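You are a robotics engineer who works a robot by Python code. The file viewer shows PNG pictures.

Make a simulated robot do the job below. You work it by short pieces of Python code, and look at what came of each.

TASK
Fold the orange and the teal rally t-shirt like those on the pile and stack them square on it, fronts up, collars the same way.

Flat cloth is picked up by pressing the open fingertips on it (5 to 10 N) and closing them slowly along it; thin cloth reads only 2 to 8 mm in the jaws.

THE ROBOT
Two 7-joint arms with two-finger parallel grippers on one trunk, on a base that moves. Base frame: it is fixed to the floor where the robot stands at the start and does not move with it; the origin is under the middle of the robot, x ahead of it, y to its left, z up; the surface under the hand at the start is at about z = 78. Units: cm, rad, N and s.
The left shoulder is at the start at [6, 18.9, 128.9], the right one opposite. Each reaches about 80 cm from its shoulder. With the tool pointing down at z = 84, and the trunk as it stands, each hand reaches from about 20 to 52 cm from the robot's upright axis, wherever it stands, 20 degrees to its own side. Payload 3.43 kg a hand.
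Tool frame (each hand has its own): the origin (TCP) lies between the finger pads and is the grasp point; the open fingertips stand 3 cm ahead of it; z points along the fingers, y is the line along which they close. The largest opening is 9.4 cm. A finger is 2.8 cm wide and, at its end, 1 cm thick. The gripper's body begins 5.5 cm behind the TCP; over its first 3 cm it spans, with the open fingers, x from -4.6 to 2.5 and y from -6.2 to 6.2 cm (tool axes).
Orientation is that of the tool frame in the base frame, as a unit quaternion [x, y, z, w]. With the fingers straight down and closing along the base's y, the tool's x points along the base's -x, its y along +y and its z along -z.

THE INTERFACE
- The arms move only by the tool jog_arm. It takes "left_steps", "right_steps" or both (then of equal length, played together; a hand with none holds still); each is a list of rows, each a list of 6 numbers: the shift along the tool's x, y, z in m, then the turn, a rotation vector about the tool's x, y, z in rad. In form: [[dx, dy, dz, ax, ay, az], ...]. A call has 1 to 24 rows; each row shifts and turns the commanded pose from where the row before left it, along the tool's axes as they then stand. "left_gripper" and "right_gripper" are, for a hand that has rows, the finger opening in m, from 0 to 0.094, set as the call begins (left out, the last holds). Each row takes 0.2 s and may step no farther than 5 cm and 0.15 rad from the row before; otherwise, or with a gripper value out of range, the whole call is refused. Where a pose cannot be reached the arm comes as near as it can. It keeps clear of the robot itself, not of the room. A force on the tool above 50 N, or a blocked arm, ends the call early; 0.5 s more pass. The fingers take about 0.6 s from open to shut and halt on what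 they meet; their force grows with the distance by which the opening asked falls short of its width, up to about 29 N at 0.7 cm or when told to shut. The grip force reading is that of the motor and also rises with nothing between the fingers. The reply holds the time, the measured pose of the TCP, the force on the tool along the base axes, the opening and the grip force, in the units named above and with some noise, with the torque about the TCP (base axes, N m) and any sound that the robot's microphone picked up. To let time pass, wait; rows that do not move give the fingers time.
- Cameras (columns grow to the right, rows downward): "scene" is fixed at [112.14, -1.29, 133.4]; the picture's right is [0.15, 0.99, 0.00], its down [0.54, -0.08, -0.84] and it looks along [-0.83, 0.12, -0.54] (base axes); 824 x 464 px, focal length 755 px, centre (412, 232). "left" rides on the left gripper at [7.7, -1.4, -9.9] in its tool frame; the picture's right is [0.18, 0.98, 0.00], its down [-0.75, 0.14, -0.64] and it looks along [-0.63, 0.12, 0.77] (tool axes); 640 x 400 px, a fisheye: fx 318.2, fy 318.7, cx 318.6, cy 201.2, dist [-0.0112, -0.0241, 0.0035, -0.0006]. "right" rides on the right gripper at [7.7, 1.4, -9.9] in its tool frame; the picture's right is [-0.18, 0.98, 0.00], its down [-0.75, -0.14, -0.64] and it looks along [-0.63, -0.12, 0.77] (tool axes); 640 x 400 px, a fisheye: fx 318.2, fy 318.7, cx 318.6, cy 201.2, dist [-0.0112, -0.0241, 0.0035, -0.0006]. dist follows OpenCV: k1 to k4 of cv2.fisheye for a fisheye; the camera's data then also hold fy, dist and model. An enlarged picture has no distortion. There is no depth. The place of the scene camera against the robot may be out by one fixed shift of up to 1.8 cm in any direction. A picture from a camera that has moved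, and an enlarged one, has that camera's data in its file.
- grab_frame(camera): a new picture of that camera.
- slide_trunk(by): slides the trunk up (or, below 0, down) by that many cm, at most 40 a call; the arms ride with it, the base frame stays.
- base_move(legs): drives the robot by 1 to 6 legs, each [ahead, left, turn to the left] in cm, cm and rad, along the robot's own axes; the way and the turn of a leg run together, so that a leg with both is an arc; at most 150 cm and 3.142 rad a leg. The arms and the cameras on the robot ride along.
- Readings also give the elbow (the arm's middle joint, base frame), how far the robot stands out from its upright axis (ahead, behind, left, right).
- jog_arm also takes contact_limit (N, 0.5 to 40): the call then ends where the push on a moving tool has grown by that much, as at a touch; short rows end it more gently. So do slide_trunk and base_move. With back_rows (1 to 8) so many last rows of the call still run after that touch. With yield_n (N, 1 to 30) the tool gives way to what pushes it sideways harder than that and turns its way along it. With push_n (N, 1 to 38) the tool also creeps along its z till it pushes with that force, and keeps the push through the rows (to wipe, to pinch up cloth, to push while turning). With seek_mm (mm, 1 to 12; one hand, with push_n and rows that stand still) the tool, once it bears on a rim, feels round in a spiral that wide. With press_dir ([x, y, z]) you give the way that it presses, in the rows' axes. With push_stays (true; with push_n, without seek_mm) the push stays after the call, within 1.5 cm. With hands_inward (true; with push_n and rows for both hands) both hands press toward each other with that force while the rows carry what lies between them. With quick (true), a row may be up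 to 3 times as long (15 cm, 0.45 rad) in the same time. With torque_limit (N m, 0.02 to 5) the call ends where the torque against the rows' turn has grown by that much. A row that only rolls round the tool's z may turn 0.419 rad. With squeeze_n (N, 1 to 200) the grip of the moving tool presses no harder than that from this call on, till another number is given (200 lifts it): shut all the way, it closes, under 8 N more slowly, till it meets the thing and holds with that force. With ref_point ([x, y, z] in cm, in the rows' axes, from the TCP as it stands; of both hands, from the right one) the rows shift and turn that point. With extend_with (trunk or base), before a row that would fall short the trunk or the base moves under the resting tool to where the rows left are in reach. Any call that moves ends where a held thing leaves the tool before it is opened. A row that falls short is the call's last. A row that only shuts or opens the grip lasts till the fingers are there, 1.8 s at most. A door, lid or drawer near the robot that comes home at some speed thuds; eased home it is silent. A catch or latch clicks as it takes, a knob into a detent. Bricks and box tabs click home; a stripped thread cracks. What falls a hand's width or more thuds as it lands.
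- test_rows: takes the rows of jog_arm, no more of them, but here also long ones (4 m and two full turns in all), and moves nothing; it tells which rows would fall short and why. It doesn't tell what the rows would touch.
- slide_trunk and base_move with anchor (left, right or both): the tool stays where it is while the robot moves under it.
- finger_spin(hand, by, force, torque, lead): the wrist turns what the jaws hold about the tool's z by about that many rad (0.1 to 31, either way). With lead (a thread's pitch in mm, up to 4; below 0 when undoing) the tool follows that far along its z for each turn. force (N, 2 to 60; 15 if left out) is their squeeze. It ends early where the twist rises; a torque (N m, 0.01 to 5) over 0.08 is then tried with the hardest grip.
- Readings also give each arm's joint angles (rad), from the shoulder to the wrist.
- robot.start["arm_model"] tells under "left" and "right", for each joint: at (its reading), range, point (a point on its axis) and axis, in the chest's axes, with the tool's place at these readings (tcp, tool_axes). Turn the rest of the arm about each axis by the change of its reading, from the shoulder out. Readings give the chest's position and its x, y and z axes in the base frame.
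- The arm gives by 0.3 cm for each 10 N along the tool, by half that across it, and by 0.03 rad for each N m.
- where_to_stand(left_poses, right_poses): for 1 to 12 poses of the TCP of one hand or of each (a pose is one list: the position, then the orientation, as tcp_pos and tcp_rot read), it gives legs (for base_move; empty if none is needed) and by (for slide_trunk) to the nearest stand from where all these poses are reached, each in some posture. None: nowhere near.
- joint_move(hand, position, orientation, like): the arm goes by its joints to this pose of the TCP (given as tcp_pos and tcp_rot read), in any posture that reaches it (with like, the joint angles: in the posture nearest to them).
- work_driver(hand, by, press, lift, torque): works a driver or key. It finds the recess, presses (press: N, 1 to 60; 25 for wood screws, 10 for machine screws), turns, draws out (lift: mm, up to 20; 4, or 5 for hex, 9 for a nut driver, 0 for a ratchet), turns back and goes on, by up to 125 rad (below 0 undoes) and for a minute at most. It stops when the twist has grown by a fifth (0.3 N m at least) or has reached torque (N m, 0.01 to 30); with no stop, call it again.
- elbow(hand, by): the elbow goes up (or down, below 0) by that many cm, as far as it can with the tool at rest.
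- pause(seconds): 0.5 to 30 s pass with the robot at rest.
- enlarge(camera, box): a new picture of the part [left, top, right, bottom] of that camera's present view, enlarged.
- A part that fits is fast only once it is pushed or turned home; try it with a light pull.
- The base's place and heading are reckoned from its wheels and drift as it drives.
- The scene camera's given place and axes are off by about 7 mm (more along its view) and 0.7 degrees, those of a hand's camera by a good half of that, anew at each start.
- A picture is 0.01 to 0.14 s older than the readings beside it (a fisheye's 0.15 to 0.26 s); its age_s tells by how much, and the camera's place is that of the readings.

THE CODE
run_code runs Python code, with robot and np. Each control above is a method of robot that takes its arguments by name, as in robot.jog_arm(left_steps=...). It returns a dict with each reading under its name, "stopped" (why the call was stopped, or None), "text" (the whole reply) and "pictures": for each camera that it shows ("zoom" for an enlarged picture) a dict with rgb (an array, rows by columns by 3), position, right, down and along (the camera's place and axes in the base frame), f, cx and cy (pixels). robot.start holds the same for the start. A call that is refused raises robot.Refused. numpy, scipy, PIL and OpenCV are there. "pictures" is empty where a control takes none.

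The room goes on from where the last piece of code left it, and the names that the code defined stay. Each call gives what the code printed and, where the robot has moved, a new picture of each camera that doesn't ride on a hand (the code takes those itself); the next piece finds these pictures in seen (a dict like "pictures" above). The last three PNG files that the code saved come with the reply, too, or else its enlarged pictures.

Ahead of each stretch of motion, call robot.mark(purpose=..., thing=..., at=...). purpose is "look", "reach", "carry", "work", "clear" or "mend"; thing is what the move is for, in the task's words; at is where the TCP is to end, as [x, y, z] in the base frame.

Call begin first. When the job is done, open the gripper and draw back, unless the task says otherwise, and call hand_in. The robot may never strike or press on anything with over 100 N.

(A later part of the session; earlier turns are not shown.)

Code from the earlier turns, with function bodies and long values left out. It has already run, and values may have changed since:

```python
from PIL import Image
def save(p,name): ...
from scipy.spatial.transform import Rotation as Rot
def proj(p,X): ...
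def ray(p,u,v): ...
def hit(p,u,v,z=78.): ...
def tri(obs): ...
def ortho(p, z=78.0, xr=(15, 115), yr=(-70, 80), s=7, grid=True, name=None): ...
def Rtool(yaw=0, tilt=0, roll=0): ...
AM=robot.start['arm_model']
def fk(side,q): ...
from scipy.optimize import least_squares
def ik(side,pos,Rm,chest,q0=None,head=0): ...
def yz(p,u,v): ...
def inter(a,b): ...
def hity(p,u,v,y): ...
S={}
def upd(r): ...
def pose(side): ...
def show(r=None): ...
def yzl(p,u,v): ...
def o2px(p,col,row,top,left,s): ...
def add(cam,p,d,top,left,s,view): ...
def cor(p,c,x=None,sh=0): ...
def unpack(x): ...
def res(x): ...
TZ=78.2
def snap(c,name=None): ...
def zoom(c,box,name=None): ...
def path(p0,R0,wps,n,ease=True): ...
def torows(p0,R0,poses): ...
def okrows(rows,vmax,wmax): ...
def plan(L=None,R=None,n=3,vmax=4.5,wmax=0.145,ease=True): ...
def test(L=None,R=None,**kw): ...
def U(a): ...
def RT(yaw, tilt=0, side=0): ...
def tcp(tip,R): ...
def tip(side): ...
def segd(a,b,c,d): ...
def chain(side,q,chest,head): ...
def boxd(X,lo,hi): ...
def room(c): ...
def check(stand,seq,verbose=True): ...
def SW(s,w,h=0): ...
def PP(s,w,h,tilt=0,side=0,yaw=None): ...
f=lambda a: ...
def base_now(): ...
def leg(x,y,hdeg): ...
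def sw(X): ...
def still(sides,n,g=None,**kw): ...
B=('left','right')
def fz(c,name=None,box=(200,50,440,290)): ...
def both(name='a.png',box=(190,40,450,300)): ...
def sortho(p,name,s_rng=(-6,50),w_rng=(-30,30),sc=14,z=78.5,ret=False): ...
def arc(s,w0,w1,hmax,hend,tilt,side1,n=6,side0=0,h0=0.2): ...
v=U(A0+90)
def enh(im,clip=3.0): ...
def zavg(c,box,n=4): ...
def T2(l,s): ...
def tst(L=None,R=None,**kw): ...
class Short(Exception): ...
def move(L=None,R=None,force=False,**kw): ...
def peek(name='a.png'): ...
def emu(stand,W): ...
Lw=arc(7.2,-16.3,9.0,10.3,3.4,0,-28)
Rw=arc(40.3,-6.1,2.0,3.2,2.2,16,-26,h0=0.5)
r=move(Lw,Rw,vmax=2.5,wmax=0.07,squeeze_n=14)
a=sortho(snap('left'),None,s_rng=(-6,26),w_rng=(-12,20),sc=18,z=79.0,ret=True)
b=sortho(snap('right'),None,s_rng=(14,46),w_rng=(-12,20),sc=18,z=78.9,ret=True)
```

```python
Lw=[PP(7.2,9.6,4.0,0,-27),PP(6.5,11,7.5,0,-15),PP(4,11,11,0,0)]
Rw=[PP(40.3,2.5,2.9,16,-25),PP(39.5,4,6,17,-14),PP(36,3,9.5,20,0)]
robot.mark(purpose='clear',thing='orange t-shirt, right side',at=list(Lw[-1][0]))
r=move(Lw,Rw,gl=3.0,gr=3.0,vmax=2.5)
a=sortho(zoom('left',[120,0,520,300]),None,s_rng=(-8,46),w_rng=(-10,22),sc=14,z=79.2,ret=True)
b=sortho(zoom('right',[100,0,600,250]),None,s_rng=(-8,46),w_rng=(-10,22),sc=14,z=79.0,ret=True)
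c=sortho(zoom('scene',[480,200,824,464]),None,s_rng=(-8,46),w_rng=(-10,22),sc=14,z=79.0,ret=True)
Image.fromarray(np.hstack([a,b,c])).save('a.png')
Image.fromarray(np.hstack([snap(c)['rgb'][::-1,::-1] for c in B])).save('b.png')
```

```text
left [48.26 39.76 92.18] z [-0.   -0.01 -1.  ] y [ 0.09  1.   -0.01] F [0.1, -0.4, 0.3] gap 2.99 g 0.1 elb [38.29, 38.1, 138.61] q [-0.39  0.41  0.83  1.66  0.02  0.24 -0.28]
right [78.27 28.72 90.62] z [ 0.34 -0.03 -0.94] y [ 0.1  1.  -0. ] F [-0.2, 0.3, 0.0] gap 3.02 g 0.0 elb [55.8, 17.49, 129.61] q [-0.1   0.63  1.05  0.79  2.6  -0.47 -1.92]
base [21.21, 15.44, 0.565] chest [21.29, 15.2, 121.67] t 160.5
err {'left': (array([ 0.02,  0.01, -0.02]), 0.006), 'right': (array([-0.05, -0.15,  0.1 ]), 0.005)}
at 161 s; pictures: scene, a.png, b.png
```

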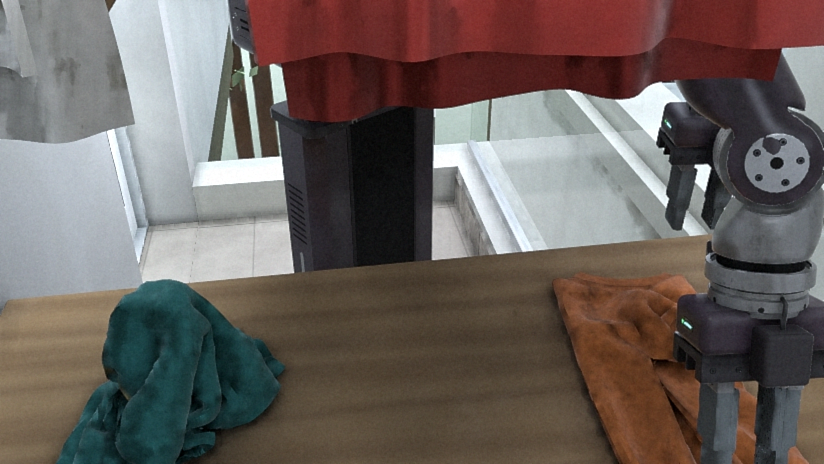

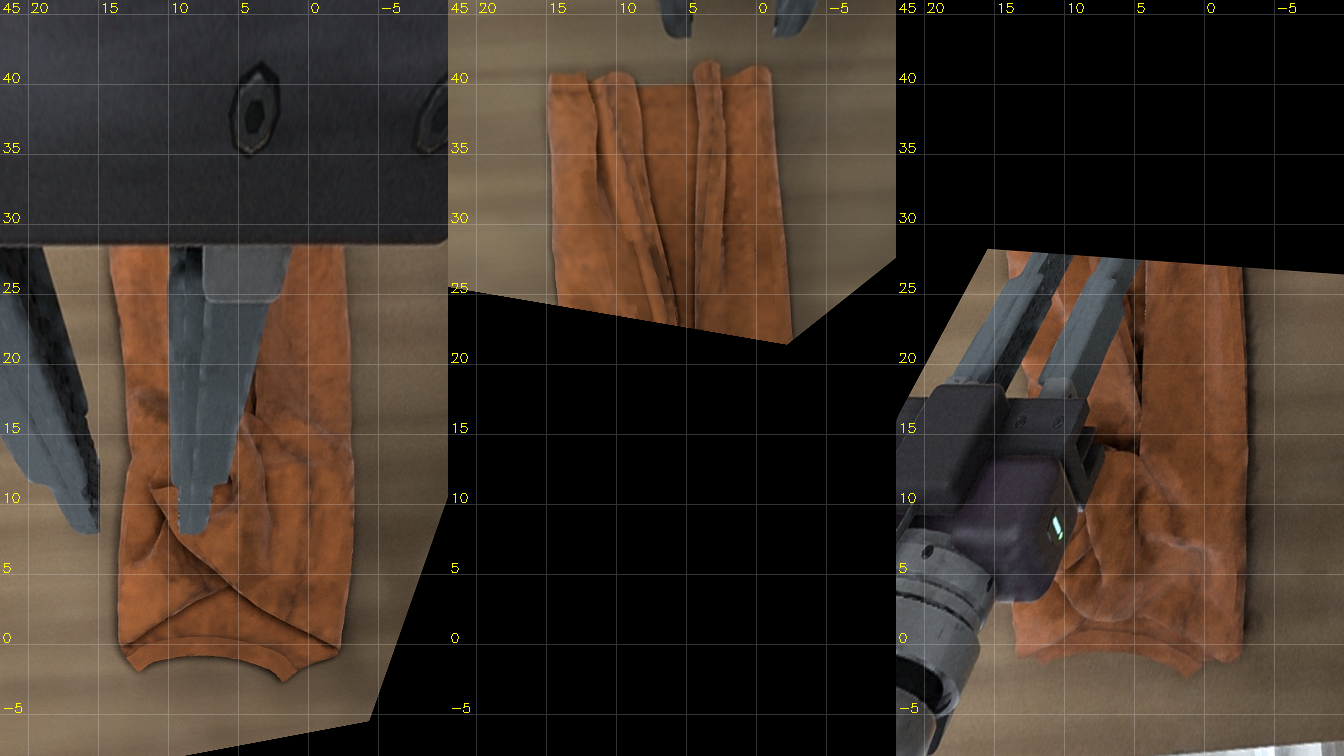

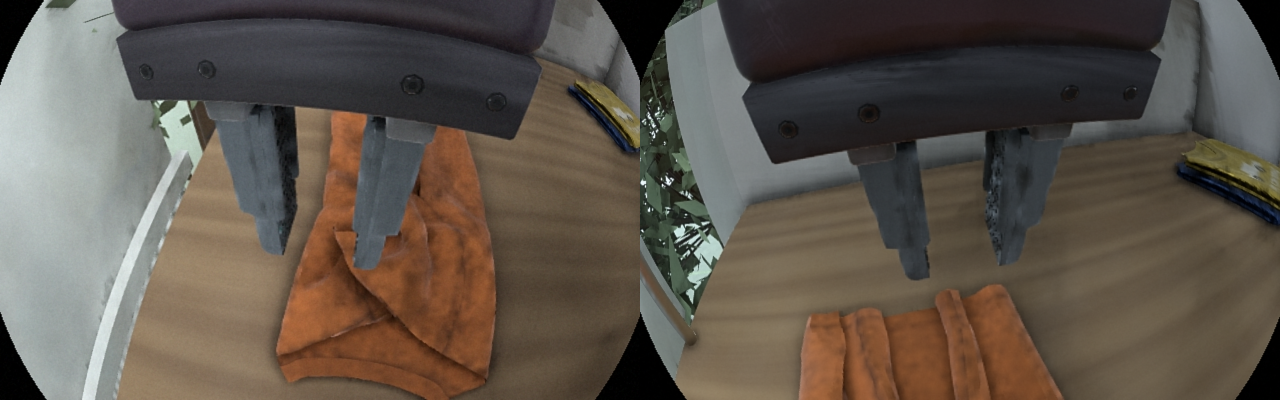

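```python
from scipy.optimize import minimize
ARM={s:dict(P=np.array(AM[s]['point']),A=np.array([np.array(a)/np.linalg.norm(a) for a in AM[s]['axis']]),at=np.array(AM[s]['at']),tcp=np.array(AM[s]['tcp']),T=np.array(AM[s]['tool_axes']).T,rng=np.array(AM[s]['range'])) for s in B}
def rodr(a,t):
    K=np.array([[0,-a[2],a[1]],[a[2],0,-a[0]],[-a[1],a[0],0]])
    return np.eye(3)+np.sin(t)[:,None,None]*K+(1-np.cos(t))[:,None,None]*(K@K)
def FK(s,Q,stand):
    m=ARM[s]; Q=np.atleast_2d(Q); n=len(Q); h=np.radians(stand[2])
    R=np.tile(Rot.from_euler('z',h).as_matrix(),(n,1,1)); t=np.tile([stand[0],stand[1],stand[3]],(n,1)).astype(float); pts=[]
    for i in range(7):
        p=m['P'][i]; pts.append(R@p+t); Ri=rodr(m['A'][i],Q[:,i]-m['at'][i])
        t=np.einsum('nij,nj->ni',R,p-Ri@p)+t; R=R@Ri
    return R@m['tcp']+t,R@m['T'],np.stack(pts,1)
def TS(s):
    cy=-1.4 if s=='left' else 1.4
    return np.array([[0,0,1.5,1.5],[0,0,-1,1.8],[0,0,-4,2.2],[0,3.7,-7.7,2.8],[0,-3.7,-7.7,2.8],[0,0,-7.7,2.8],[0,3.5,-10,2.7],[0,-3.5,-10,2.7],[-2.8,0,-8.8,2.3],[0,0,-13,3.8],[0,0,-17,3.7],[0,0,-20.5,4.3],[8.3,cy,-11,2.6],[4.5,0,-15,2]])
def spheres(s,Q,stand):
    p,R,pts=FK(s,Q,stand); ts=TS(s)
    C=[p[:,None]+np.einsum('nij,kj->nki',R,ts[:,:3])]; r=list(ts[:,3])
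    for a,b,k,rr in[(5,3,7,[3.8]*5+[4.5,5.4]),(3,2,3,[5,5,5.4]),(2,1,3,[5,5,7])]:
        f=(np.arange(1,k+1)/k)[None,:,None]; C.append(pts[:,a,None]*(1-f)+pts[:,b,None]*f); r+=rr
    C.append(pts[:,0,None]-np.array([0,0,2.])); r.append(7)
    return np.concatenate(C,1),np.array(r),p,R
def sbox(X,lo,hi):
    d=np.maximum(np.array(lo)-X,X-np.array(hi)); return np.linalg.norm(np.maximum(d,0),axis=-1)+np.minimum(d.max(-1),0)
TEAL=[((55,-19,82),8.5),((49,-12,78),6),((62,-20,79),6.5),((55,-10,78),5)]
def envd(C,r):
    D=dict(shelf=sbox(C,[36.5,-60,114.7],[69.5,-15.2,160]),line=sbox(C,[80.5,-60,118.5],[89,60,190]),
      poleR=np.hypot(C[...,0]-83.5,C[...,1]+36.3)-0.8,poleL=np.hypot(C[...,0]-84.5,C[...,1]-53.7)-0.8,wall=C[...,1]+37.5,glass=56.8-C[...,1],back=109-C[...,0])
    tb=sbox(C,[34,-38,0],[110,55,TZ]); tb[...,:3]=20; D['table']=tb
    for i,(c,rr) in enumerate(TEAL): D['teal%d'%i]=np.linalg.norm(C-np.array(c),axis=-1)-rr
    return {k:d-r for k,d in D.items()}
def report(ql,qr,stand):
    Cl,rl,_,_=spheres('left',ql,stand); Cr,rr,_,_=spheres('right',qr,stand)
    for i in range(len(Cl)):
        t=''
        for nm,C,r_ in(('L',Cl,rl),('R',Cr,rr)):
            D={k:d[0].min() for k,d in envd(C[i:i+1],r_).items()}; ks=sorted(D,key=D.get)[:2]
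            t+=nm+' '+' '.join('%s %.1f'%(k,D[k]) for k in ks)+' | '
        print(t,'arms %.1f'%(np.linalg.norm(Cl[i][:,None]-Cr[i][None],axis=2)-rl[:,None]-rr[None]).min())
def stand_now():
    c=S['chest position']; a=S['chest axes'][0]; return (c[0],c[1],np.degrees(np.arctan2(a[1],a[0])),c[2])
def now(): report(S['left_joint angles'],S['right_joint angles'],stand_now())
now()
PH=19.7; up=U(PH); vp=U(PH+90); PN=np.array([77.7,-23.6,0.])
def PL(a,b,z): return PN+a*up+b*vp+[0,0,z]
def layopt(keys,st0,q0,margin=4.0,verbose=True):
    n=len(keys)
    def un(x): return x[:4],x[4:4+7*n].reshape(n,7),x[4+7*n:].reshape(n,7)
    def f(x):
        st,ql,qr=un(x); out=[]; CC={}
        for s,q,j,sg in(('left',ql,0,1),('right',qr,1,-1)):
            C,r_,p,R=spheres(s,q,st); CC[s]=(C,r_)
            out.append(3*(p+3*R[:,:,2]-np.array([k[j] for k in keys])).ravel())
            V=np.array([k[2] for k in keys])
            out.append(6*np.einsum('ni,ni->n',R[:,:,1],V))
            out.append(2.0*(1-sg*np.einsum('ni,ni->n',R[:,:,0],V)))
            out.append(1.0*(1+R[:,2,2]))
            for d in envd(C,r_).values(): out.append(1.5*np.maximum(margin-d.min(1),0))
            out.append(0.8*np.diff(q,axis=0).ravel()); out.append(0.8*(q[:,2]-0.5)); out.append(0.3*q[:,4])
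        d=(np.linalg.norm(CC['left'][0][:,:,None]-CC['right'][0][:,None],axis=3)-CC['left'][1][:,None]-CC['right'][1][None]).reshape(n,-1).min(1)
        out.append(1.5*np.maximum(3-d,0))
        h=np.radians(st[2]); out.append([3*max(st[1]+23*abs(np.sin(h))+19.5*np.cos(h)-43.5,0),3*max(st[0]-11*np.cos(h)+10*abs(np.sin(h))-30,0),0.02*(st[3]-118)])
        return np.concatenate(out)
    lo=np.r_[5,0,-60,105,np.tile(ARM['left']['rng'][:,0]+.15,n),np.tile(ARM['right']['rng'][:,0]+.15,n)]
    hi=np.r_[42,25,30,135,np.tile(ARM['left']['rng'][:,1]-.15,n),np.tile(ARM['right']['rng'][:,1]-.15,n)]
    x0=np.clip(np.r_[st0,np.tile(q0[0],n),np.tile(q0[1],n)],lo+1e-3,hi-1e-3)
    s_=least_squares(f,x0,bounds=(lo,hi),x_scale=np.r_[10,10,20,10,np.ones(14*n)],max_nfev=60)
    st,ql,qr=un(s_.x)
    if verbose:
        print('cost',round(s_.cost,1),'stand',st.round(1)); report(ql,qr,st)
        for s,q in(('left',ql),('right',qr)):
            p,R,_=FK(s,q,st)
            for i in range(n): z=R[i][:,2]; print(s[0],'hd %.0f tilt %.0f'%(np.degrees(np.arctan2(z[1],z[0])),np.degrees(np.arccos(-z[2]))),'y.v %.2f'%(R[i][:,1]@keys[i][2]),'x',R[i][:,0].round(2),q[i].round(1))
    return st,ql,qr
keys=[(PL(a,6.5,z),PL(a,-6.5,z),vp) for a,z in[(21,103),(14,98),(7,91.5),(1.5,85)]]
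import time; t0=time.time()
sol=layopt(keys,[34,21,-10,116],[[-0.8,1.2,.4,.9,0,-.3,1],[0.3,1,.5,1.2,0,-.5,-1.5]]); print(time.time()-t0)
```

```text
L glass 10.7 table 17.8 | R line 7.9 shelf 10.4 |  arms 13.2
cost 19.0 stand [ 30.5  22.8  -3.3 116. ]
L line 5.4 glass 8.6 | R shelf 3.6 line 3.9 |  arms 2.5
L glass 8.6 line 11.0 | R shelf 3.4 line 3.8 |  arms 2.2
L table 7.0 glass 8.6 | R shelf 3.5 line 6.9 |  arms 2.3
L table 3.2 teal2 6.0 | R shelf 2.6 poleR 6.4 |  arms 1.9
l hd -48 tilt 79 y.v 0.00 x [ 0.61  0.66 -0.43] [-0.6  1.2  0.3  0.7 -0.4 -0.5 -0.8]
l hd -52 tilt 78 y.v 0.01 x [ 0.58  0.6  -0.55] [-0.7  1.1  0.4  0.9 -0.3 -0.6 -0.8]
l hd -55 tilt 78 y.v 0.02 x [ 0.55  0.54 -0.64] [-0.8  1.3  0.4  0.9 -0.1 -0.8 -0.8]
l hd -59 tilt 65 y.v -0.08 x [ 0.32  0.6  -0.74] [-0.9  1.3  0.4  0.8 -0.1 -0.5 -0.5]
r hd -31 tilt 78 y.v -0.03 x [-0.45 -0.85  0.29] [ 0.2  0.8  0.5  1.1  0.4 -0.7 -2.1]
r hd -45 tilt 61 y.v 0.11 x [-0.38 -0.78  0.51] [ 0.3  0.8  0.5  1.3  0.8 -0.6 -2.7]
r hd -61 tilt 57 y.v 0.32 x [-0.51 -0.67  0.53] [ 0.3  0.9  0.4  1.3  1.1 -0.7 -2.8]
r hd -67 tilt 53 y.v 0.37 x [-0.46 -0.68  0.57] [ 0.3  0.9  0.7  1.1  1.1 -0.7 -2.8]
1.0410332679748535
at 161 s; pictures: none, as the robot has not moved
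```

```python
import inspect
def layopt2(keys,st0,q0,sgs,margin=4.5,verbose=True,fix=None,wv=6,wt=1.0,wa=3.5):
    n=len(keys)
    def un(x): return (x[:4] if fix is None else np.array(fix,float)),x[4:4+7*n].reshape(n,7),x[4+7*n:].reshape(n,7)
    def f(x):
        st,ql,qr=un(x); out=[]; CC={}
        for s,q,j,sg in(('left',ql,0,sgs[0]),('right',qr,1,sgs[1])):
            C,r_,p,R=spheres(s,q,st); CC[s]=(C,r_)
            out.append(4*(p+3*R[:,:,2]-np.array([k[j] for k in keys])).ravel())
            V=np.array([k[2] for k in keys])
            out.append(wv*np.einsum('ni,ni->n',R[:,:,1],V))
            out.append(2.0*(1-sg*np.einsum('ni,ni->n',R[:,:,0],V)))
            out.append(wt*(1+R[:,2,2]))
            for d in envd(C,r_).values(): out.append(1.5*np.maximum(margin-d.min(1),0))
            out.append(0.8*np.diff(q,axis=0).ravel()); out.append(0.8*(q[:,2]-0.5)); out.append(0.3*q[:,4])
        d=(np.linalg.norm(CC['left'][0][:,:,None]-CC['right'][0][:,None],axis=3)-CC['left'][1][:,None]-CC['right'][1][None]).reshape(n,-1).min(1)
        out.append(1.5*np.maximum(wa-d,0))
        h=np.radians(st[2]); out.append([3*max(st[1]+23*abs(np.sin(h))+19.5*np.cos(h)-43.5,0),3*max(st[0]-11*np.cos(h)+10*abs(np.sin(h))-30,0),0.02*(st[3]-118)])
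        return np.concatenate(out)
    lo=np.r_[5,0,-60,108,np.tile(ARM['left']['rng'][:,0]+.25,n),np.tile(ARM['right']['rng'][:,0]+.25,n)]
    hi=np.r_[42,25,30,135,np.tile(ARM['left']['rng'][:,1]-.2,n),np.tile(ARM['right']['rng'][:,1]-.2,n)]
    qa=[np.tile(q,n) if np.ndim(q)==1 else np.ravel(q) for q in q0]
    x0=np.clip(np.r_[st0,qa[0],qa[1]],lo+1e-3,hi-1e-3)
    s_=least_squares(f,x0,bounds=(lo,hi),x_scale=np.r_[10,10,20,10,np.ones(14*n)],max_nfev=120)
    st,ql,qr=un(s_.x)
    if verbose: lshow(s_.cost,st,ql,qr,keys)
    return s_.cost,st,ql,qr
def lshow(c,st,ql,qr,keys):
    print('cost',round(c,1),'stand',np.round(st,1)); report(ql,qr,st)
    for s,q in(('left',ql),('right',qr)):
        p,R,_=FK(s,q,st)
        for i in range(len(q)): z=R[i][:,2]; print(s[0],'hd %.0f tilt %.0f'%(np.degrees(np.arctan2(z[1],z[0])),np.degrees(np.arccos(-z[2]))),'y.v %.2f'%(R[i][:,1]@keys[i][2]),'x',R[i][:,0].round(2),q[i].round(1))
rng=np.random.default_rng(0); best={}
for sgs in[(1,-1),(1,1),(-1,-1),(-1,1)]:
    res_=[layopt2(keys,[32,21,-10,114],[[-0.8,1.2,.4,.9,0,-.4,a],[0.3,1,.5,1.2,0.5,-.5,b]],sgs,verbose=False) for a in(-2,0,2) for b in(-2,0,2)]
    best[sgs]=min(res_,key=lambda r:r[0]); print(sgs); lshow(*best[sgs],keys)
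```

```text
(1, -1)
cost 19.2 stand [ 30.6  22.7  -3.4 111.8]
L line 6.2 glass 8.7 | R shelf 4.5 line 6.7 |  arms 2.7
L glass 8.7 line 10.9 | R shelf 3.8 line 4.2 |  arms 2.3
L glass 8.7 table 9.2 | R shelf 4.1 line 4.2 |  arms 2.9
L table 5.5 teal2 6.3 | R shelf 4.3 poleR 6.2 |  arms 3.4
l hd -54 tilt 82 y.v 0.00 x [ 0.7   0.58 -0.41] [-0.6  1.1  0.3  0.8 -0.6 -0.5 -0.6]
l hd -58 tilt 81 y.v -0.00 x [ 0.64  0.51 -0.58] [-0.7  1.1  0.4  0.9 -0.5 -0.7 -0.6]
l hd -53 tilt 68 y.v 0.01 x [ 0.32  0.62 -0.72] [-0.8  1.   0.4  1.  -0.1 -0.5 -0.6]
l hd -55 tilt 55 y.v -0.00 x [ 0.06  0.67 -0.74] [-0.9  1.1  0.4  0.9  0.  -0.2 -0.5]
r hd -33 tilt 89 y.v -0.39 x [0.43 0.65 0.63] [ 0.2  0.8  0.5  1.2  0.4 -1.   2. ]
r hd -46 tilt 61 y.v -0.24 x [ 0.07 -0.56  0.82] [ 0.2  0.6  0.6  1.2  1.  -0.5  2.8]
r hd -74 tilt 48 y.v 0.04 x [ 0.22 -0.64  0.74] [ 0.2  0.7  0.6  1.   1.9 -0.7  2. ]
r hd -94 tilt 49 y.v 0.01 x [ 0.5  -0.58  0.64] [ 0.2  1.   0.5  0.9  1.9 -0.9  1.7]
(1, 1)
cost 29.7 stand [ 29.9  21.9  -5.7 115.4]
L line 6.8 glass 9.7 | R line 3.7 shelf 4.0 |  arms 2.2
L glass 9.7 line 10.4 | R line 3.8 shelf 3.8 |  arms 2.3
L table 7.2 glass 9.7 | R shelf 3.6 line 6.6 |  arms 2.1
L table 3.9 teal3 8.5 | R shelf 3.3 poleR 6.3 |  arms 2.4
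l hd -47 tilt 83 y.v 0.07 x [ 0.62  0.66 -0.43] [-0.6  1.1  0.3  0.8 -0.3 -0.6 -0.9]
l hd -54 tilt 77 y.v -0.00 x [ 0.57  0.57 -0.59] [-0.6  1.1  0.4  0.9 -0.3 -0.6 -0.7]
l hd -59 tilt 73 y.v 0.02 x [ 0.32  0.48 -0.81] [-0.7  1.2  0.4  0.9 -0.3 -0.7 -0.4]
l hd -74 tilt 64 y.v 0.12 x [-0.5   0.27 -0.83] [-0.7  1.3  0.4  0.8 -0.8 -0.6  0.9]
r hd -33 tilt 78 y.v -0.33 x [0.57 0.77 0.27] [ 0.2  0.9  0.5  1.1  0.5 -0.7  1.5]
r hd -47 tilt 61 y.v -0.32 x [ 0.62  0.75 -0.24] [ 0.2  0.8  0.5  1.2  1.  -0.6  0.7]
r hd -64 tilt 55 y.v -0.31 x [ 0.43  0.67 -0.6 ] [ 0.2  0.9  0.5  1.2  1.3 -0.7  0.1]
r hd -79 tilt 51 y.v -0.36 x [ 0.23  0.65 -0.72] [ 0.2  1.   0.5  1.1  1.6 -0.7 -0.4]
(-1, -1)
cost 23.2 stand [ 30.9  22.4  -4.5 113.6]
L line 6.4 glass 9.2 | R shelf 4.0 line 9.1 |  arms 2.5
L glass 9.2 line 13.1 | R shelf 3.9 line 4.0 |  arms 2.4
L table 7.3 teal0 8.1 | R line 4.2 shelf 4.2 |  arms 2.9
L teal2 4.2 table 4.4 | R shelf 4.0 poleR 6.3 |  arms 2.8
l hd -58 tilt 87 y.v 0.08 x [-0.85 -0.52 -0.09] [-0.5  1.2  0.3  0.7 -0.7 -0.7  2. ]
l hd -54 tilt 89 y.v -0.01 x [-0.8  -0.59  0.11] [-0.7  1.1  0.4  0.9 -0.2 -0.9  1.8]
l hd -45 tilt 87 y.v -0.03 x [-0.7  -0.7   0.17] [-0.9  1.3  0.4  0.9  0.2 -1.   1.6]
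l hd -49 tilt 71 y.v 0.08 x [-0.54 -0.7   0.47] [-1.   1.2  0.5  0.9  0.3 -0.7  1.9]
r hd -30 tilt 102 y.v -0.35 x [0.22 0.68 0.7 ] [ 0.2  1.   0.6  1.   0.2 -1.2  2.2]
r hd -47 tilt 62 y.v -0.31 x [ 0.19 -0.46  0.87] [ 0.2  0.7  0.5  1.3  0.9 -0.6  2.7]
r hd -72 tilt 50 y.v 0.04 x [ 0.19 -0.62  0.76] [ 0.2  0.8  0.4  1.2  1.7 -0.7  2.2]
r hd -84 tilt 51 y.v 0.08 x [ 0.31 -0.58  0.76] [ 0.2  1.   0.5  1.1  1.7 -0.8  2.1]
(-1, 1)
cost 26.3 stand [ 29.7  21.7  -6.4 114.1]
L glass 10.1 line 10.8 | R line 3.1 shelf 4.2 |  arms 2.1
L glass 10.1 table 12.8 | R shelf 4.0 line 4.2 |  arms 2.6
L table 6.6 teal0 7.1 | R shelf 4.0 line 8.1 |  arms 2.2
L table 4.0 teal2 4.2 | R shelf 3.2 poleR 6.4 |  arms 2.4
l hd -47 tilt 98 y.v 0.00 x [-0.67 -0.68 -0.3 ] [-0.6  1.3  0.3  0.7 -0.2 -0.9  1.4]
l hd -50 tilt 92 y.v -0.03 x [-0.76 -0.65 -0.01] [-0.7  1.2  0.4  0.9 -0.1 -1.   1.6]
l hd -44 tilt 91 y.v -0.08 x [-0.69 -0.71  0.15] [-0.8  1.3  0.4  0.9  0.2 -1.1  1.6]
l hd -53 tilt 76 y.v -0.02 x [-0.49 -0.58  0.65] [-0.9  1.3  0.5  0.9  0.1 -0.8  2.3]
r hd -34 tilt 75 y.v -0.26 x [0.58 0.81 0.07] [ 0.1  0.8  0.4  1.1  0.6 -0.6  1.2]
r hd -48 tilt 62 y.v -0.30 x [ 0.62  0.74 -0.25] [ 0.1  0.8  0.4  1.2  1.  -0.6  0.6]
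r hd -62 tilt 59 y.v -0.26 x [ 0.45  0.65 -0.61] [ 0.2  0.9  0.5  1.3  1.2 -0.7  0.2]
r hd -72 tilt 54 y.v -0.29 x [ 0.28  0.64 -0.72] [ 0.2  0.9  0.5  1.2  1.3 -0.7 -0.1]
at 161 s; pictures: none, as the robot has not moved
```

```python
def hemW(w0,w1,w2,sg):
    return [PP(38,w0,7,12,sg*10),PP(39.6,w0,0.6,10,sg*13),PP(39.6,w1,0.7,10,sg*22),PP(37,w1,5,10,sg*20),PP(30,w1-.3,11,10,sg*18),PP(20,w2,14,10,sg*18),PP(10,w2,11,9,sg*18),PP(4,w2,5.5,8,sg*18),PP(2.3,w2,2.6,8,sg*18)]
LH=hemW(13.45,11.9,10.6,-1); RH=hemW(0.25,1.7,0.6,1)
for st in [(19,23,0,121.7),(22,23,0,121.7),(21,22,5,121.7),(24,22,5,121.7),(21,21,10,121.7),(22,23,0,116)]:
    print(st,tst(emu(st,LH),emu(st,RH)))
```

```text
(19, 23, 0, 121.7) (False, 'left hand would fall short: row 12 (row 12: joint 6 at its end (1 is at the shoulder); short by 0.4 cm and 0.052 rad; another posture of the arm reaches the last pose; with extend_with the robot looks for a place from which the rows are in reach)\nright hand would fall short: row 6, 7, 8, 9, 10, 11, 12, 13, 14, 15, 16, 17, 18, 19 (row 6: joint 5 at its end (1 is at the shoulder); short by 1.8 cm and 0.052 rad; another posture of the arm reaches the last pose; with extend_with the robot looks for a place from which the rows are in reach)')
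(22, 23, 0, 121.7) (False, 'right hand would fall short: row 7, 8, 9, 10, 11, 12, 13, 14, 15, 16, 17, 18, 19 (row 7: joint 5 at its end (1 is at the shoulder); short by 4.0 cm and 0.157 rad; another posture of the arm reaches the last pose; with extend_with the robot looks for a place from which the rows are in reach)')
(21, 22, 5, 121.7) (False, 'right hand would fall short: row 6, 7, 8, 9, 10, 11, 12, 13, 14, 15, 16, 17, 18, 24 (row 6: joint 5 at its end (1 is at the shoulder); short by 1.8 cm and 0.052 rad; another posture of the arm reaches the last pose; with extend_with the robot looks for a place from which the rows are in reach)')
(24, 22, 5, 121.7) (False, 'right hand would fall short: row 6, 7, 8, 9, 10, 11, 12, 13, 14, 15, 16, 17, 22, 23, 24 (row 6: joint 3, 5 at its end (1 is at the shoulder); short by 1.1 cm and 0.052 rad; the last pose is in reach with the trunk moved by -20.0 cm; with extend_with the robot looks for a place from which the rows are in reach)')
(21, 21, 10, 121.7) (False, 'left hand would fall short: row 11, 12 (row 11: joint 6 at its end (1 is at the shoulder); short by 1.6 cm and 0.017 rad; another posture of the arm reaches the last pose; with extend_with the robot looks for a place from which the rows are in reach)\nright hand would fall short: row 5, 6, 7, 8, 9, 10, 11, 12, 13, 14, 15, 16, 17, 24 (row 5: joint 5 at its end (1 is at the shoulder); short by 0.7 cm and 0.017 rad; another posture of the arm reaches the last pose; with extend_with the robot looks for a place from which the rows are in reach)')
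(22, 23, 0, 116) (False, "left hand would fall short: row 22, 23, 24 (row 22: the arm would meet the robot's body; short by 2.1 cm and 0.0 rad; another posture of the arm reaches the last pose; with extend_with the robot looks for a place from which the rows are in reach)\nright hand would fall short: row 6, 7, 8, 9, 10, 11, 12, 13, 14, 15, 16, 17, 18, 19, 20, 21, 22, 23, 24 (row 6: joint 5 at its end (1 is at the shoulder); short by 1.8 cm and 0.052 rad; another posture of the arm reaches the last pose; with extend_with the robot looks for a place from which the rows are in reach)")
at 161 s; pictures: scene
```

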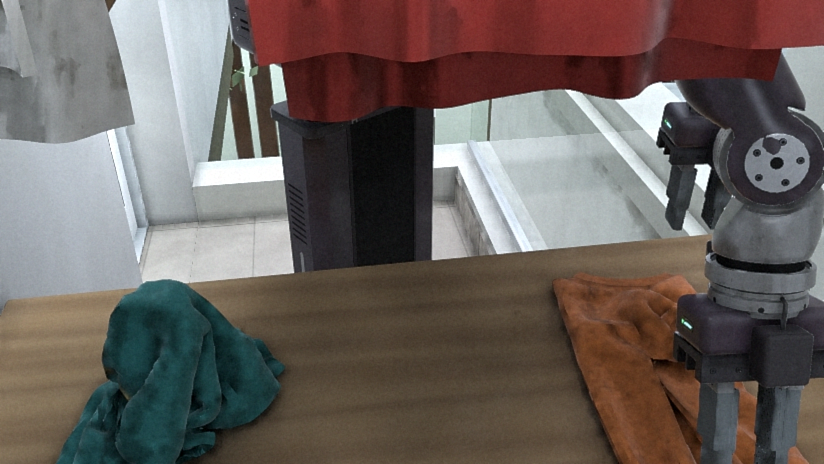

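```python
def IKs(s,W,stand,q0):
    out=[]; q=np.array(q0,float); E=[]
    for p,R in W:
        q,e,er=ik(s,p,R.as_matrix(),np.array([stand[0],stand[1],stand[3]]),q,np.radians(stand[2])); out.append(q); E.append(round(e+20*er,1))
    return np.array(out),E
for st in [(22,23,0,122),(24,22,3,122),(24,23,0,124),(26,23,0,125)]:
    ql,El=IKs('left',LH,st,[0,1,.5,1,0,.5,0]); qr,Er=IKs('right',RH,st,[0,1,.5,1,0,.5,0])
    print(st,El,Er); print(ql[[2,-1]].round(1),qr[[2,-1]].round(1)); report(ql[[1,2,3,4,5,8]],qr[[1,2,3,4,5,8]],st)
    print(tst(emu(st,LH),None))
```

```text
(22, 23, 0, 122) [np.float64(0.0), np.float64(0.0), np.float64(0.0), np.float64(0.0), np.float64(0.0), np.float64(0.0), np.float64(0.0), np.float64(0.0), np.float64(0.0)] [np.float64(0.0), np.float64(0.0), np.float64(0.0), np.float64(0.0), np.float64(0.0), np.float64(0.0), np.float64(0.0), np.float64(0.0), np.float64(0.7)]
[[ 0.1  1.5  0.3  0.5  0.6  0.8 -0.5]
 [ 0.3  0.2  1.6  1.4  2.   0.4 -2.4]] [[-0.3  1.5  0.3  0.5  0.5  0.6 -0. ]
 [-0.9  0.2  1.6  1.2  2.8  0.3 -1.8]]
L poleL 5.1 table 7.2 | R table 7.2 line 11.3 |  arms 5.1
L poleL 3.3 glass 6.2 | R table 6.3 line 12.2 |  arms 5.6
L poleL 5.2 glass 6.7 | R line 9.7 table 10.8 |  arms 4.9
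L glass 7.1 line 7.8 | R line 9.8 shelf 14.1 |  arms 4.1
L glass 7.1 line 15.9 | R shelf 14.1 table 17.8 |  arms 3.9
L glass 4.2 table 8.7 | R table 8.8 shelf 14.1 |  arms 4.0
(True, 'every row is in reach')
(24, 22, 3, 122) [np.float64(0.0), np.float64(0.0), np.float64(0.0), np.float64(0.0), np.float64(0.0), np.float64(0.0), np.float64(0.0), np.float64(0.0), np.float64(0.0)] [np.float64(0.0), np.float64(0.0), np.float64(0.0), np.float64(0.0), np.float64(0.0), np.float64(0.0), np.float64(0.0), np.float64(0.9), np.float64(1.6)]
[[ 0.   1.5  0.3  0.5  0.6  0.8 -0.6]
 [ 0.3  0.2  1.6  1.5  2.   0.4 -2.5]] [[-0.3  1.3  0.6  0.6  0.6  0.5 -0.1]
 [-0.9  0.2  1.6  1.2  2.8  0.3 -1.7]]
L poleL 5.1 table 7.2 | R table 7.2 line 10.0 |  arms 5.1
L poleL 3.3 glass 6.2 | R table 6.3 line 11.0 |  arms 5.6
L poleL 5.2 glass 6.7 | R line 9.0 table 10.8 |  arms 4.9
L glass 7.1 line 7.8 | R line 9.8 shelf 12.4 |  arms 4.1
L glass 7.1 line 15.9 | R shelf 12.4 table 17.8 |  arms 3.9
L glass 3.9 table 8.7 | R table 8.8 shelf 12.4 |  arms 4.0
(True, 'every row is in reach')
(24, 23, 0, 124) [np.float64(0.0), np.float64(0.0), np.float64(0.0), np.float64(0.0), np.float64(0.0), np.float64(0.0), np.float64(0.0), np.float64(0.0), np.float64(0.0)] [np.float64(0.0), np.float64(0.0), np.float64(0.0), np.float64(0.0), np.float64(0.0), np.float64(0.0), np.float64(0.0), np.float64(0.7), np.float64(1.5)]
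[[ 0.1  1.5  0.4  0.5  0.6  0.7 -0.6]
 [ 0.4  0.3  1.6  1.4  2.2  0.4 -2.6]] [[-0.3  1.4  0.5  0.5  0.6  0.5 -0.1]
 [-0.9  0.3  1.6  1.1  2.8  0.3 -1.8]]
L poleL 5.1 table 7.2 | R table 7.2 line 10.5 |  arms 5.1
L poleL 3.3 glass 6.2 | R table 6.3 line 11.5 |  arms 5.6
L poleL 5.2 glass 6.7 | R line 9.2 table 10.8 |  arms 4.9
L glass 7.1 line 7.8 | R line 9.8 shelf 13.3 |  arms 4.1
L glass 7.1 line 15.9 | R shelf 13.3 table 17.8 |  arms 3.9
L glass 3.2 table 8.7 | R table 8.8 shelf 13.3 |  arms 4.0
(True, 'every row is in reach')
(26, 23, 0, 125) [np.float64(0.0), np.float64(0.0), np.float64(0.0), np.float64(0.0), np.float64(0.0), np.float64(0.0), np.float64(0.0), np.float64(0.0), np.float64(0.0)] [np.float64(0.0), np.float64(0.0), np.float64(0.0), np.float64(0.0), np.float64(0.0), np.float64(0.0), np.float64(0.0), np.float64(1.4), np.float64(2.1)]
[[ 0.1  1.4  0.5  0.5  0.7  0.7 -0.7]
 [ 0.4  0.4  1.6  1.4  2.3  0.5 -2.8]] [[-0.3  1.4  0.6  0.5  0.7  0.4 -0.2]
 [-1.   0.4  1.6  1.1  2.8  0.3 -1.7]]
L poleL 5.1 table 7.2 | R table 7.2 line 9.5 |  arms 5.1
L poleL 3.3 glass 6.2 | R table 6.3 line 10.7 |  arms 5.6
L poleL 5.2 glass 6.7 | R line 8.8 table 10.8 |  arms 4.9
L glass 7.1 line 7.8 | R line 9.8 shelf 12.8 |  arms 4.1
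L glass 7.1 line 15.9 | R shelf 12.8 table 17.8 |  arms 3.9
L glass 2.2 table 8.7 | R table 8.8 shelf 12.8 |  arms 4.0
(True, 'every row is in reach')
at 161 s; pictures: scene
```

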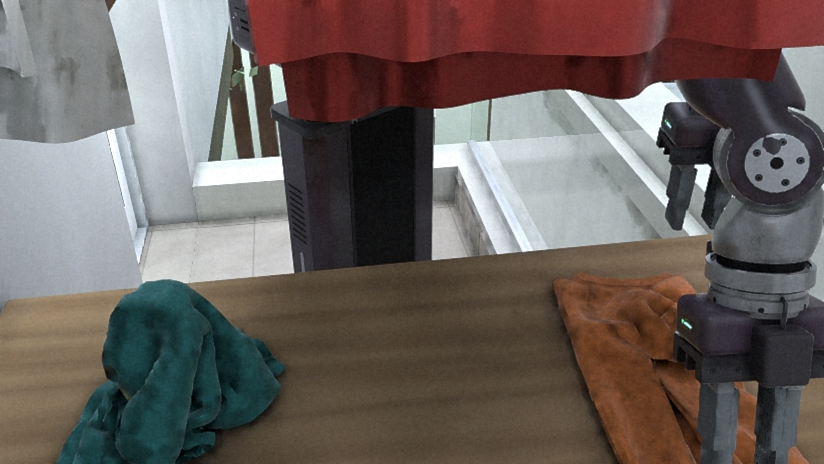

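```python
robot.mark(purpose='reach',thing='orange t-shirt, hem corners',at=list(PP(37,7,7)[0]))
r=upd(robot.base_move(legs=[leg(22.5,22.8,0)])); show(r); print(r['text'][:100] if r['stopped'] else '')
now()
pre=PP(36.5,-1.5,8,14,10)
q,_=IKs('right',[pre],stand_now(),[-0.3,1.2,.5,.9,0.4,.4,0]); print(q.round(2))
q0=np.array(S['right_joint angles']); Q=np.linspace(q0,q[0],7)
report(np.tile(S['left_joint angles'],(7,1)),Q,stand_now()); print(FK('right',Q,stand_now())[0].round(1))
```

```text
left [58.4  28.77 92.23] z [-0.   -0.01 -1.  ] y [ 0.61  0.79 -0.01] F [0.0, -0.1, 0.1] gap 2.99 g 0.0 elb [49.12, 32.78, 138.59] q [-0.39  0.41  0.83  1.66  0.02  0.24 -0.28]
right [77.87  3.43 90.65] z [ 0.27 -0.21 -0.94] y [ 0.61  0.79 -0.  ] F [0.0, 0.4, 0.2] gap 3.02 g 0.0 elb [52.92, 6.0, 129.6] q [-0.1   0.63  1.05  0.79  2.6  -0.47 -1.92]
base [21.9, 22.55, -0.002] chest [22.52, 22.48, 121.68] t 162.6

L glass 8.6 table 17.8 | R line 7.2 shelf 13.4 |  arms 13.3
[[-0.37  1.01  0.48  1.02  0.13  0.34  0.37]]
L glass 8.6 table 17.8 | R line 7.2 shelf 13.4 |  arms 13.3
L glass 8.6 table 17.8 | R line 6.9 shelf 13.4 |  arms 13.6
L glass 8.6 table 17.8 | R line 6.8 shelf 13.4 |  arms 12.2
L glass 8.6 table 17.8 | R line 6.8 shelf 13.4 |  arms 10.6
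L glass 8.6 table 17.8 | R line 7.0 shelf 13.4 |  arms 8.0
L glass 8.6 table 17.8 | R line 7.4 shelf 13.4 |  arms 5.5
L glass 8.6 table 17.8 | R line 7.8 shelf 13.4 |  arms 3.8
[[77.8  3.3 91.3]
 [82.4  5.6 92.7]
 [85.4 10.2 93.6]
 [86.1 15.8 93.6]
 [84.5 20.7 92.6]
 [81.6 23.5 90.8]
 [78.6 23.8 89.1]]
at 163 s; pictures: scene
```

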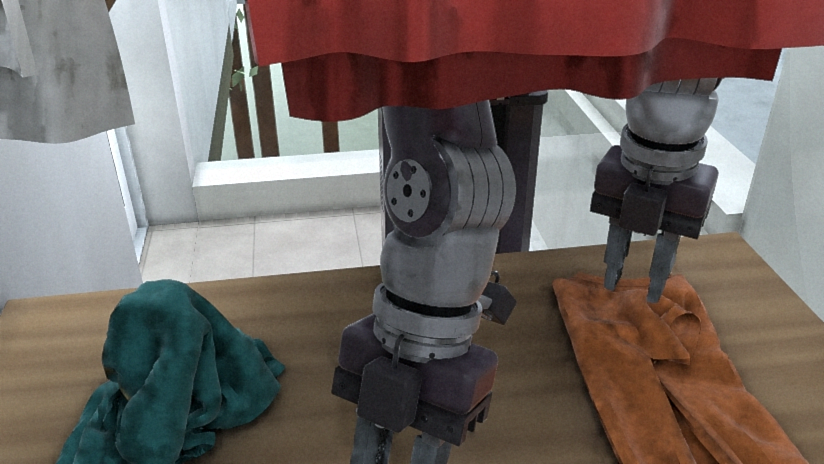

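```python
r=move([PP(28,11,10,8,-5),PP(37.5,13.5,6,12,-11)],None,gl=3.4,vmax=4)
r=upd(robot.joint_move(hand='right',position=[float(a) for a in pre[0]],orientation=[float(a) for a in pre[1].as_quat()],like=[float(a) for a in q[0]])); show(r); now()
a=sortho(snap('left'),None,s_rng=(24,48),w_rng=(-6,20),sc=24,z=78.9,ret=True)
b=sortho(snap('right'),None,s_rng=(24,48),w_rng=(-6,20),sc=24,z=78.9,ret=True)
Image.fromarray(np.hstack([a,b])).save('a.png')
```

```text
left [81.2  39.87 87.04] z [ 0.19 -0.2  -0.96] y [ 0.09  0.98 -0.19] F [-0.2, 0.2, 0.2] gap 3.38 g 0.1 elb [57.8, 43.0, 126.6] q [ 0.06  1.03  0.55  0.9   0.45  0.52 -0.51]
right [77.92  3.51 90.64] z [ 0.27 -0.21 -0.94] y [ 0.61  0.79 -0.  ] F [0.0, 0.4, 0.0] gap 3.02 g 0.0 elb [52.9, 5.99, 129.71] q [-0.1   0.63  1.06  0.79  2.59 -0.47 -1.92]
base [21.9, 22.56, -0.002] chest [22.62, 22.57, 121.68] t 164.9
err {'left': (array([-0.05,  0.16, -0.04]), 0.004)}
left [81.32 39.85 87.02] z [ 0.19 -0.2  -0.96] y [ 0.09  0.98 -0.19] F [-0.3, 0.4, 0.3] gap 3.38 g 0.0 elb [57.8, 43.0, 126.6] q [ 0.06  1.03  0.55  0.9   0.44  0.52 -0.5 ]
right [78.61 23.86 89.09] z [ 0.25  0.15 -0.96] y [0.09 0.98 0.18] F [0.2, 0.1, 0.0] gap 3.02 g 0.1 elb [57.2, 14.71, 130.61] q [-0.37  1.3  -0.2   1.5   0.18  0.26  0.31]
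base [21.9, 22.55, -0.002] chest [22.66, 22.64, 121.56] t 168.0
L poleL 6.1 line 6.4 | R line 7.3 shelf 13.5 |  arms 6.3
at 168 s; pictures: scene, a.png
```

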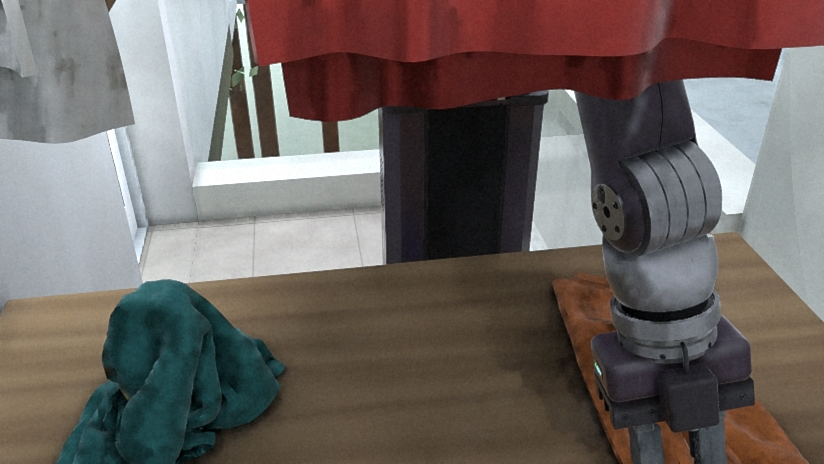

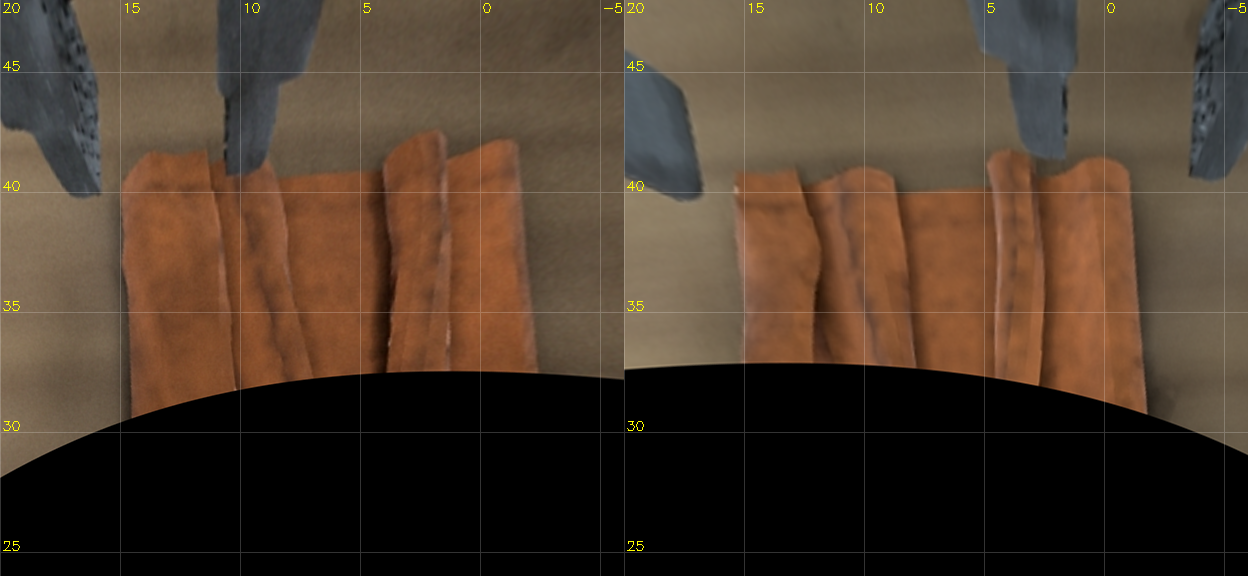

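```python
r=move([PP(39.3,13.55,1.3,10,-13)],[PP(38.6,-0.2,4,11,12),PP(39.1,0.15,1.3,10,13)],gr=3.4,vmax=2.5,quiet=True)
r=still(B,7,push_n=5); print(sw(tip('left')),tip('left')[2],S['left_ft_force'],S['left_torque'],sw(tip('right')),tip('right')[2],S['right_ft_force'],S['right_torque'])
Za=both('a.png')
```

```text
[39.5 13.3] 79.00154910583875 [-1.3, 2.9, 4.8] [0.17, 0.03, 0.03] [39.3  0.3] 78.7383073047254 [-1.1, -0.1, 5.1] [-0.13, 0.11, -0.03]
at 172 s; pictures: scene, a.png
```

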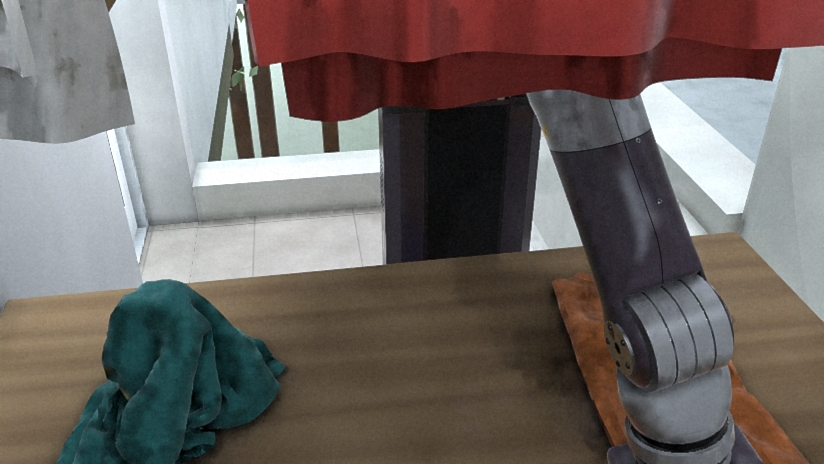

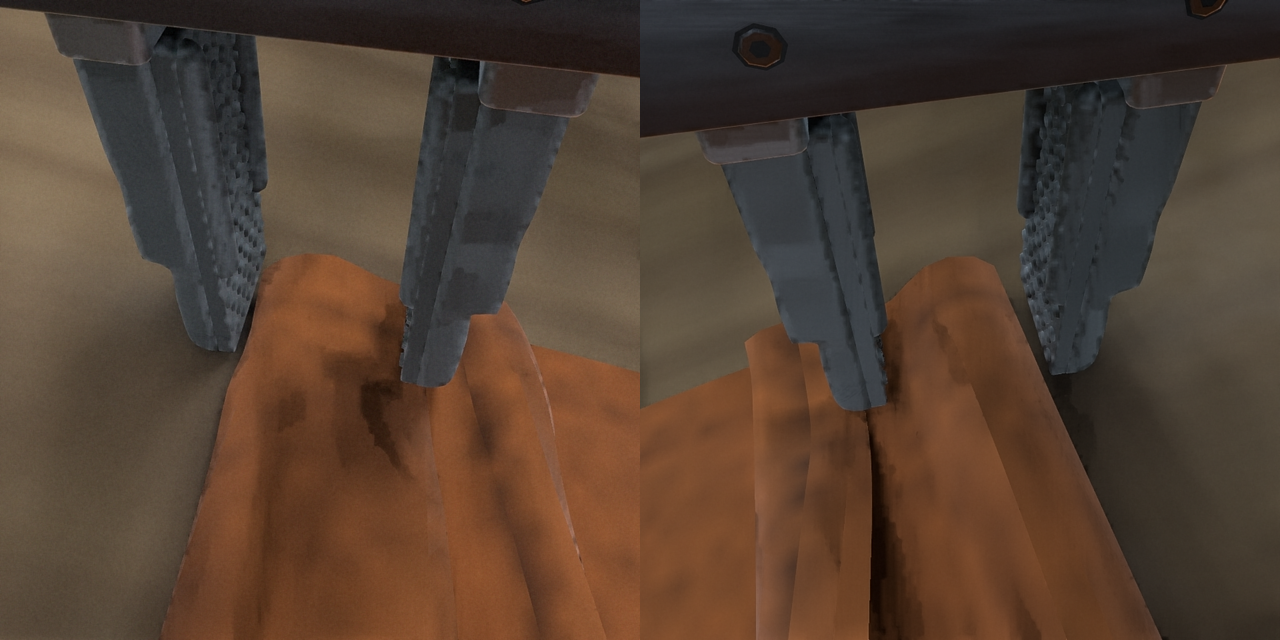

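```python
robot.mark(purpose='work',thing='orange t-shirt, grip the hem corners',at=list(pose('left')[0]))
def squeeze(steps,dirs,push=5,last=14):
    # steps: (opening, inward shift, extra lean); dirs: side -> (inward unit vector)
    for g,sh,ln in steps:
        a={}
        for s,d in dirs.items():
            p,R=pose(s); t=tip(s); R2=Rot.from_rotvec(np.cross([0,0,-1.],d)*np.radians(ln))*R
            rows=torows(p,R,path(p,R,[(tcp(t+d*sh,R2),R2)],2,False))
            a[s+'_steps']=rows+([[0.]*6]*3 if g==0 else []); a[s+'_gripper']=g/100
        r=upd(robot.jog_arm(**a,push_n=push,squeeze_n=last))
        print(g,r['stopped'],[(S[s+'_finger_gap'],S[s+'_grip_force'],S[s+'_ft_force'],tip(s)[2].round(2)) for s in dirs])
squeeze([(2.3,0.55,4),(0,0.7,5)],dict(left=-v,right=v))
Za=both('a.png')
```

```text
2.3 None [(2.18, 1.0, [-2.5, 4.3, 5.5], np.float64(78.99)), (2.29, 1.7, [-1.6, -4.9, 5.4], np.float64(78.74))]
0 None [(0.42, 15.4, [-0.5, 0.3, 2.8], np.float64(78.89)), (0.47, 15.4, [0.1, 0.0, 4.0], np.float64(78.69))]
at 175 s; pictures: scene, a.png
```

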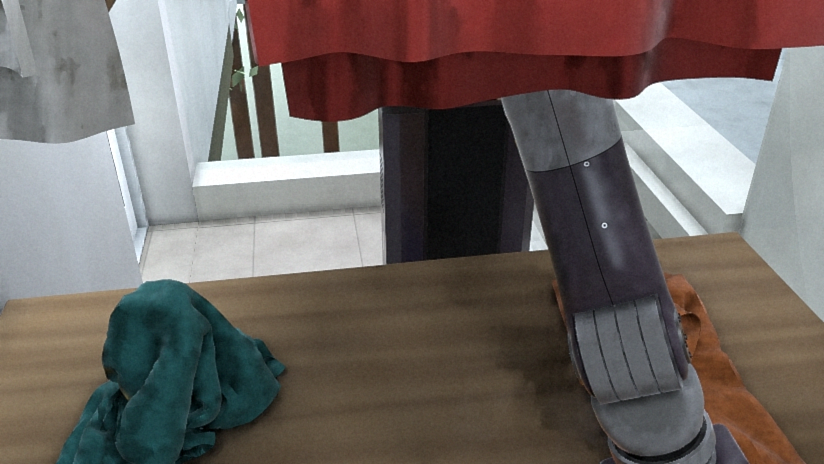

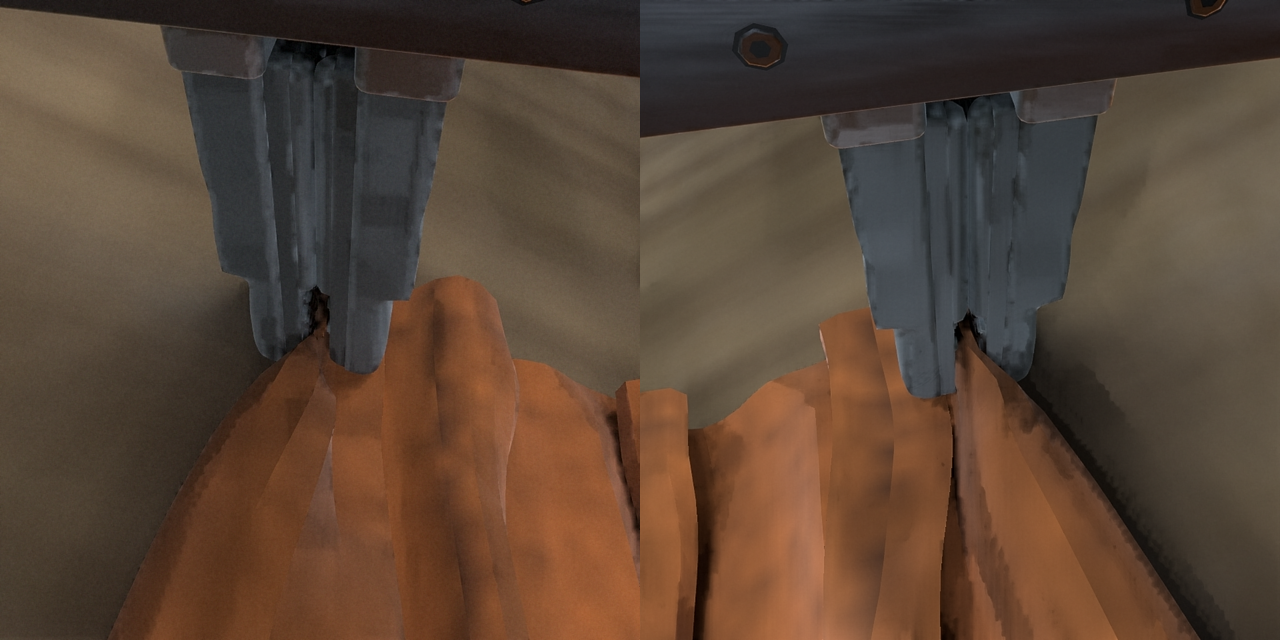

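```python
print(sw(tip('left')),sw(tip('right')))
Lw=[PP(38,12.9,3.5,10,-18),PP(31,13.1,10,10,-14),PP(22,12.9,14,10,-12)]
Rw=[PP(37.8,0.8,3.3,10,18),PP(30.8,0.1,9.8,10,14),PP(21.8,-0.1,13.8,10,12)]
robot.mark(purpose='work',thing='orange t-shirt, fold the hem up to the collar',at=list(PP(2.3,5.6,2.6)[0]))
r=move(Lw,Rw,vmax=2.8,squeeze_n=20); now()
Image.fromarray(np.hstack([snap(c)['rgb'][::-1,::-1] for c in B])).save('a.png')
```

```text
[39.5 12. ] [39.3  1.6]
left [65.8  40.46 94.9 ] z [ 0.16 -0.22 -0.96] y [ 0.09  0.97 -0.21] F [-0.2, -0.5, 0.1] gap 0.39 g 15.8 elb [48.7, 43.48, 138.79] q [ 0.1   0.27  1.    1.48  0.75  0.35 -0.88]
right [64.33 26.41 94.72] z [ 0.19  0.19 -0.96] y [0.1  0.97 0.21] F [0.2, 1.0, 0.0] gap 0.44 g 16.7 elb [50.4, 16.69, 139.78] q [-0.54  0.72  0.26  1.85  1.09  0.07 -0.43]
base [21.9, 22.55, -0.002] chest [22.59, 22.61, 121.57] t 177.6
err {'left': (array([-0.07, -0.15, -0.19]), 0.006), 'right': (array([-0.01, -0.06, -0.17]), 0.007)}
L glass 7.7 line 14.1 | R shelf 13.5 line 16.3 |  arms 4.5
at 178 s; pictures: scene, a.png
```

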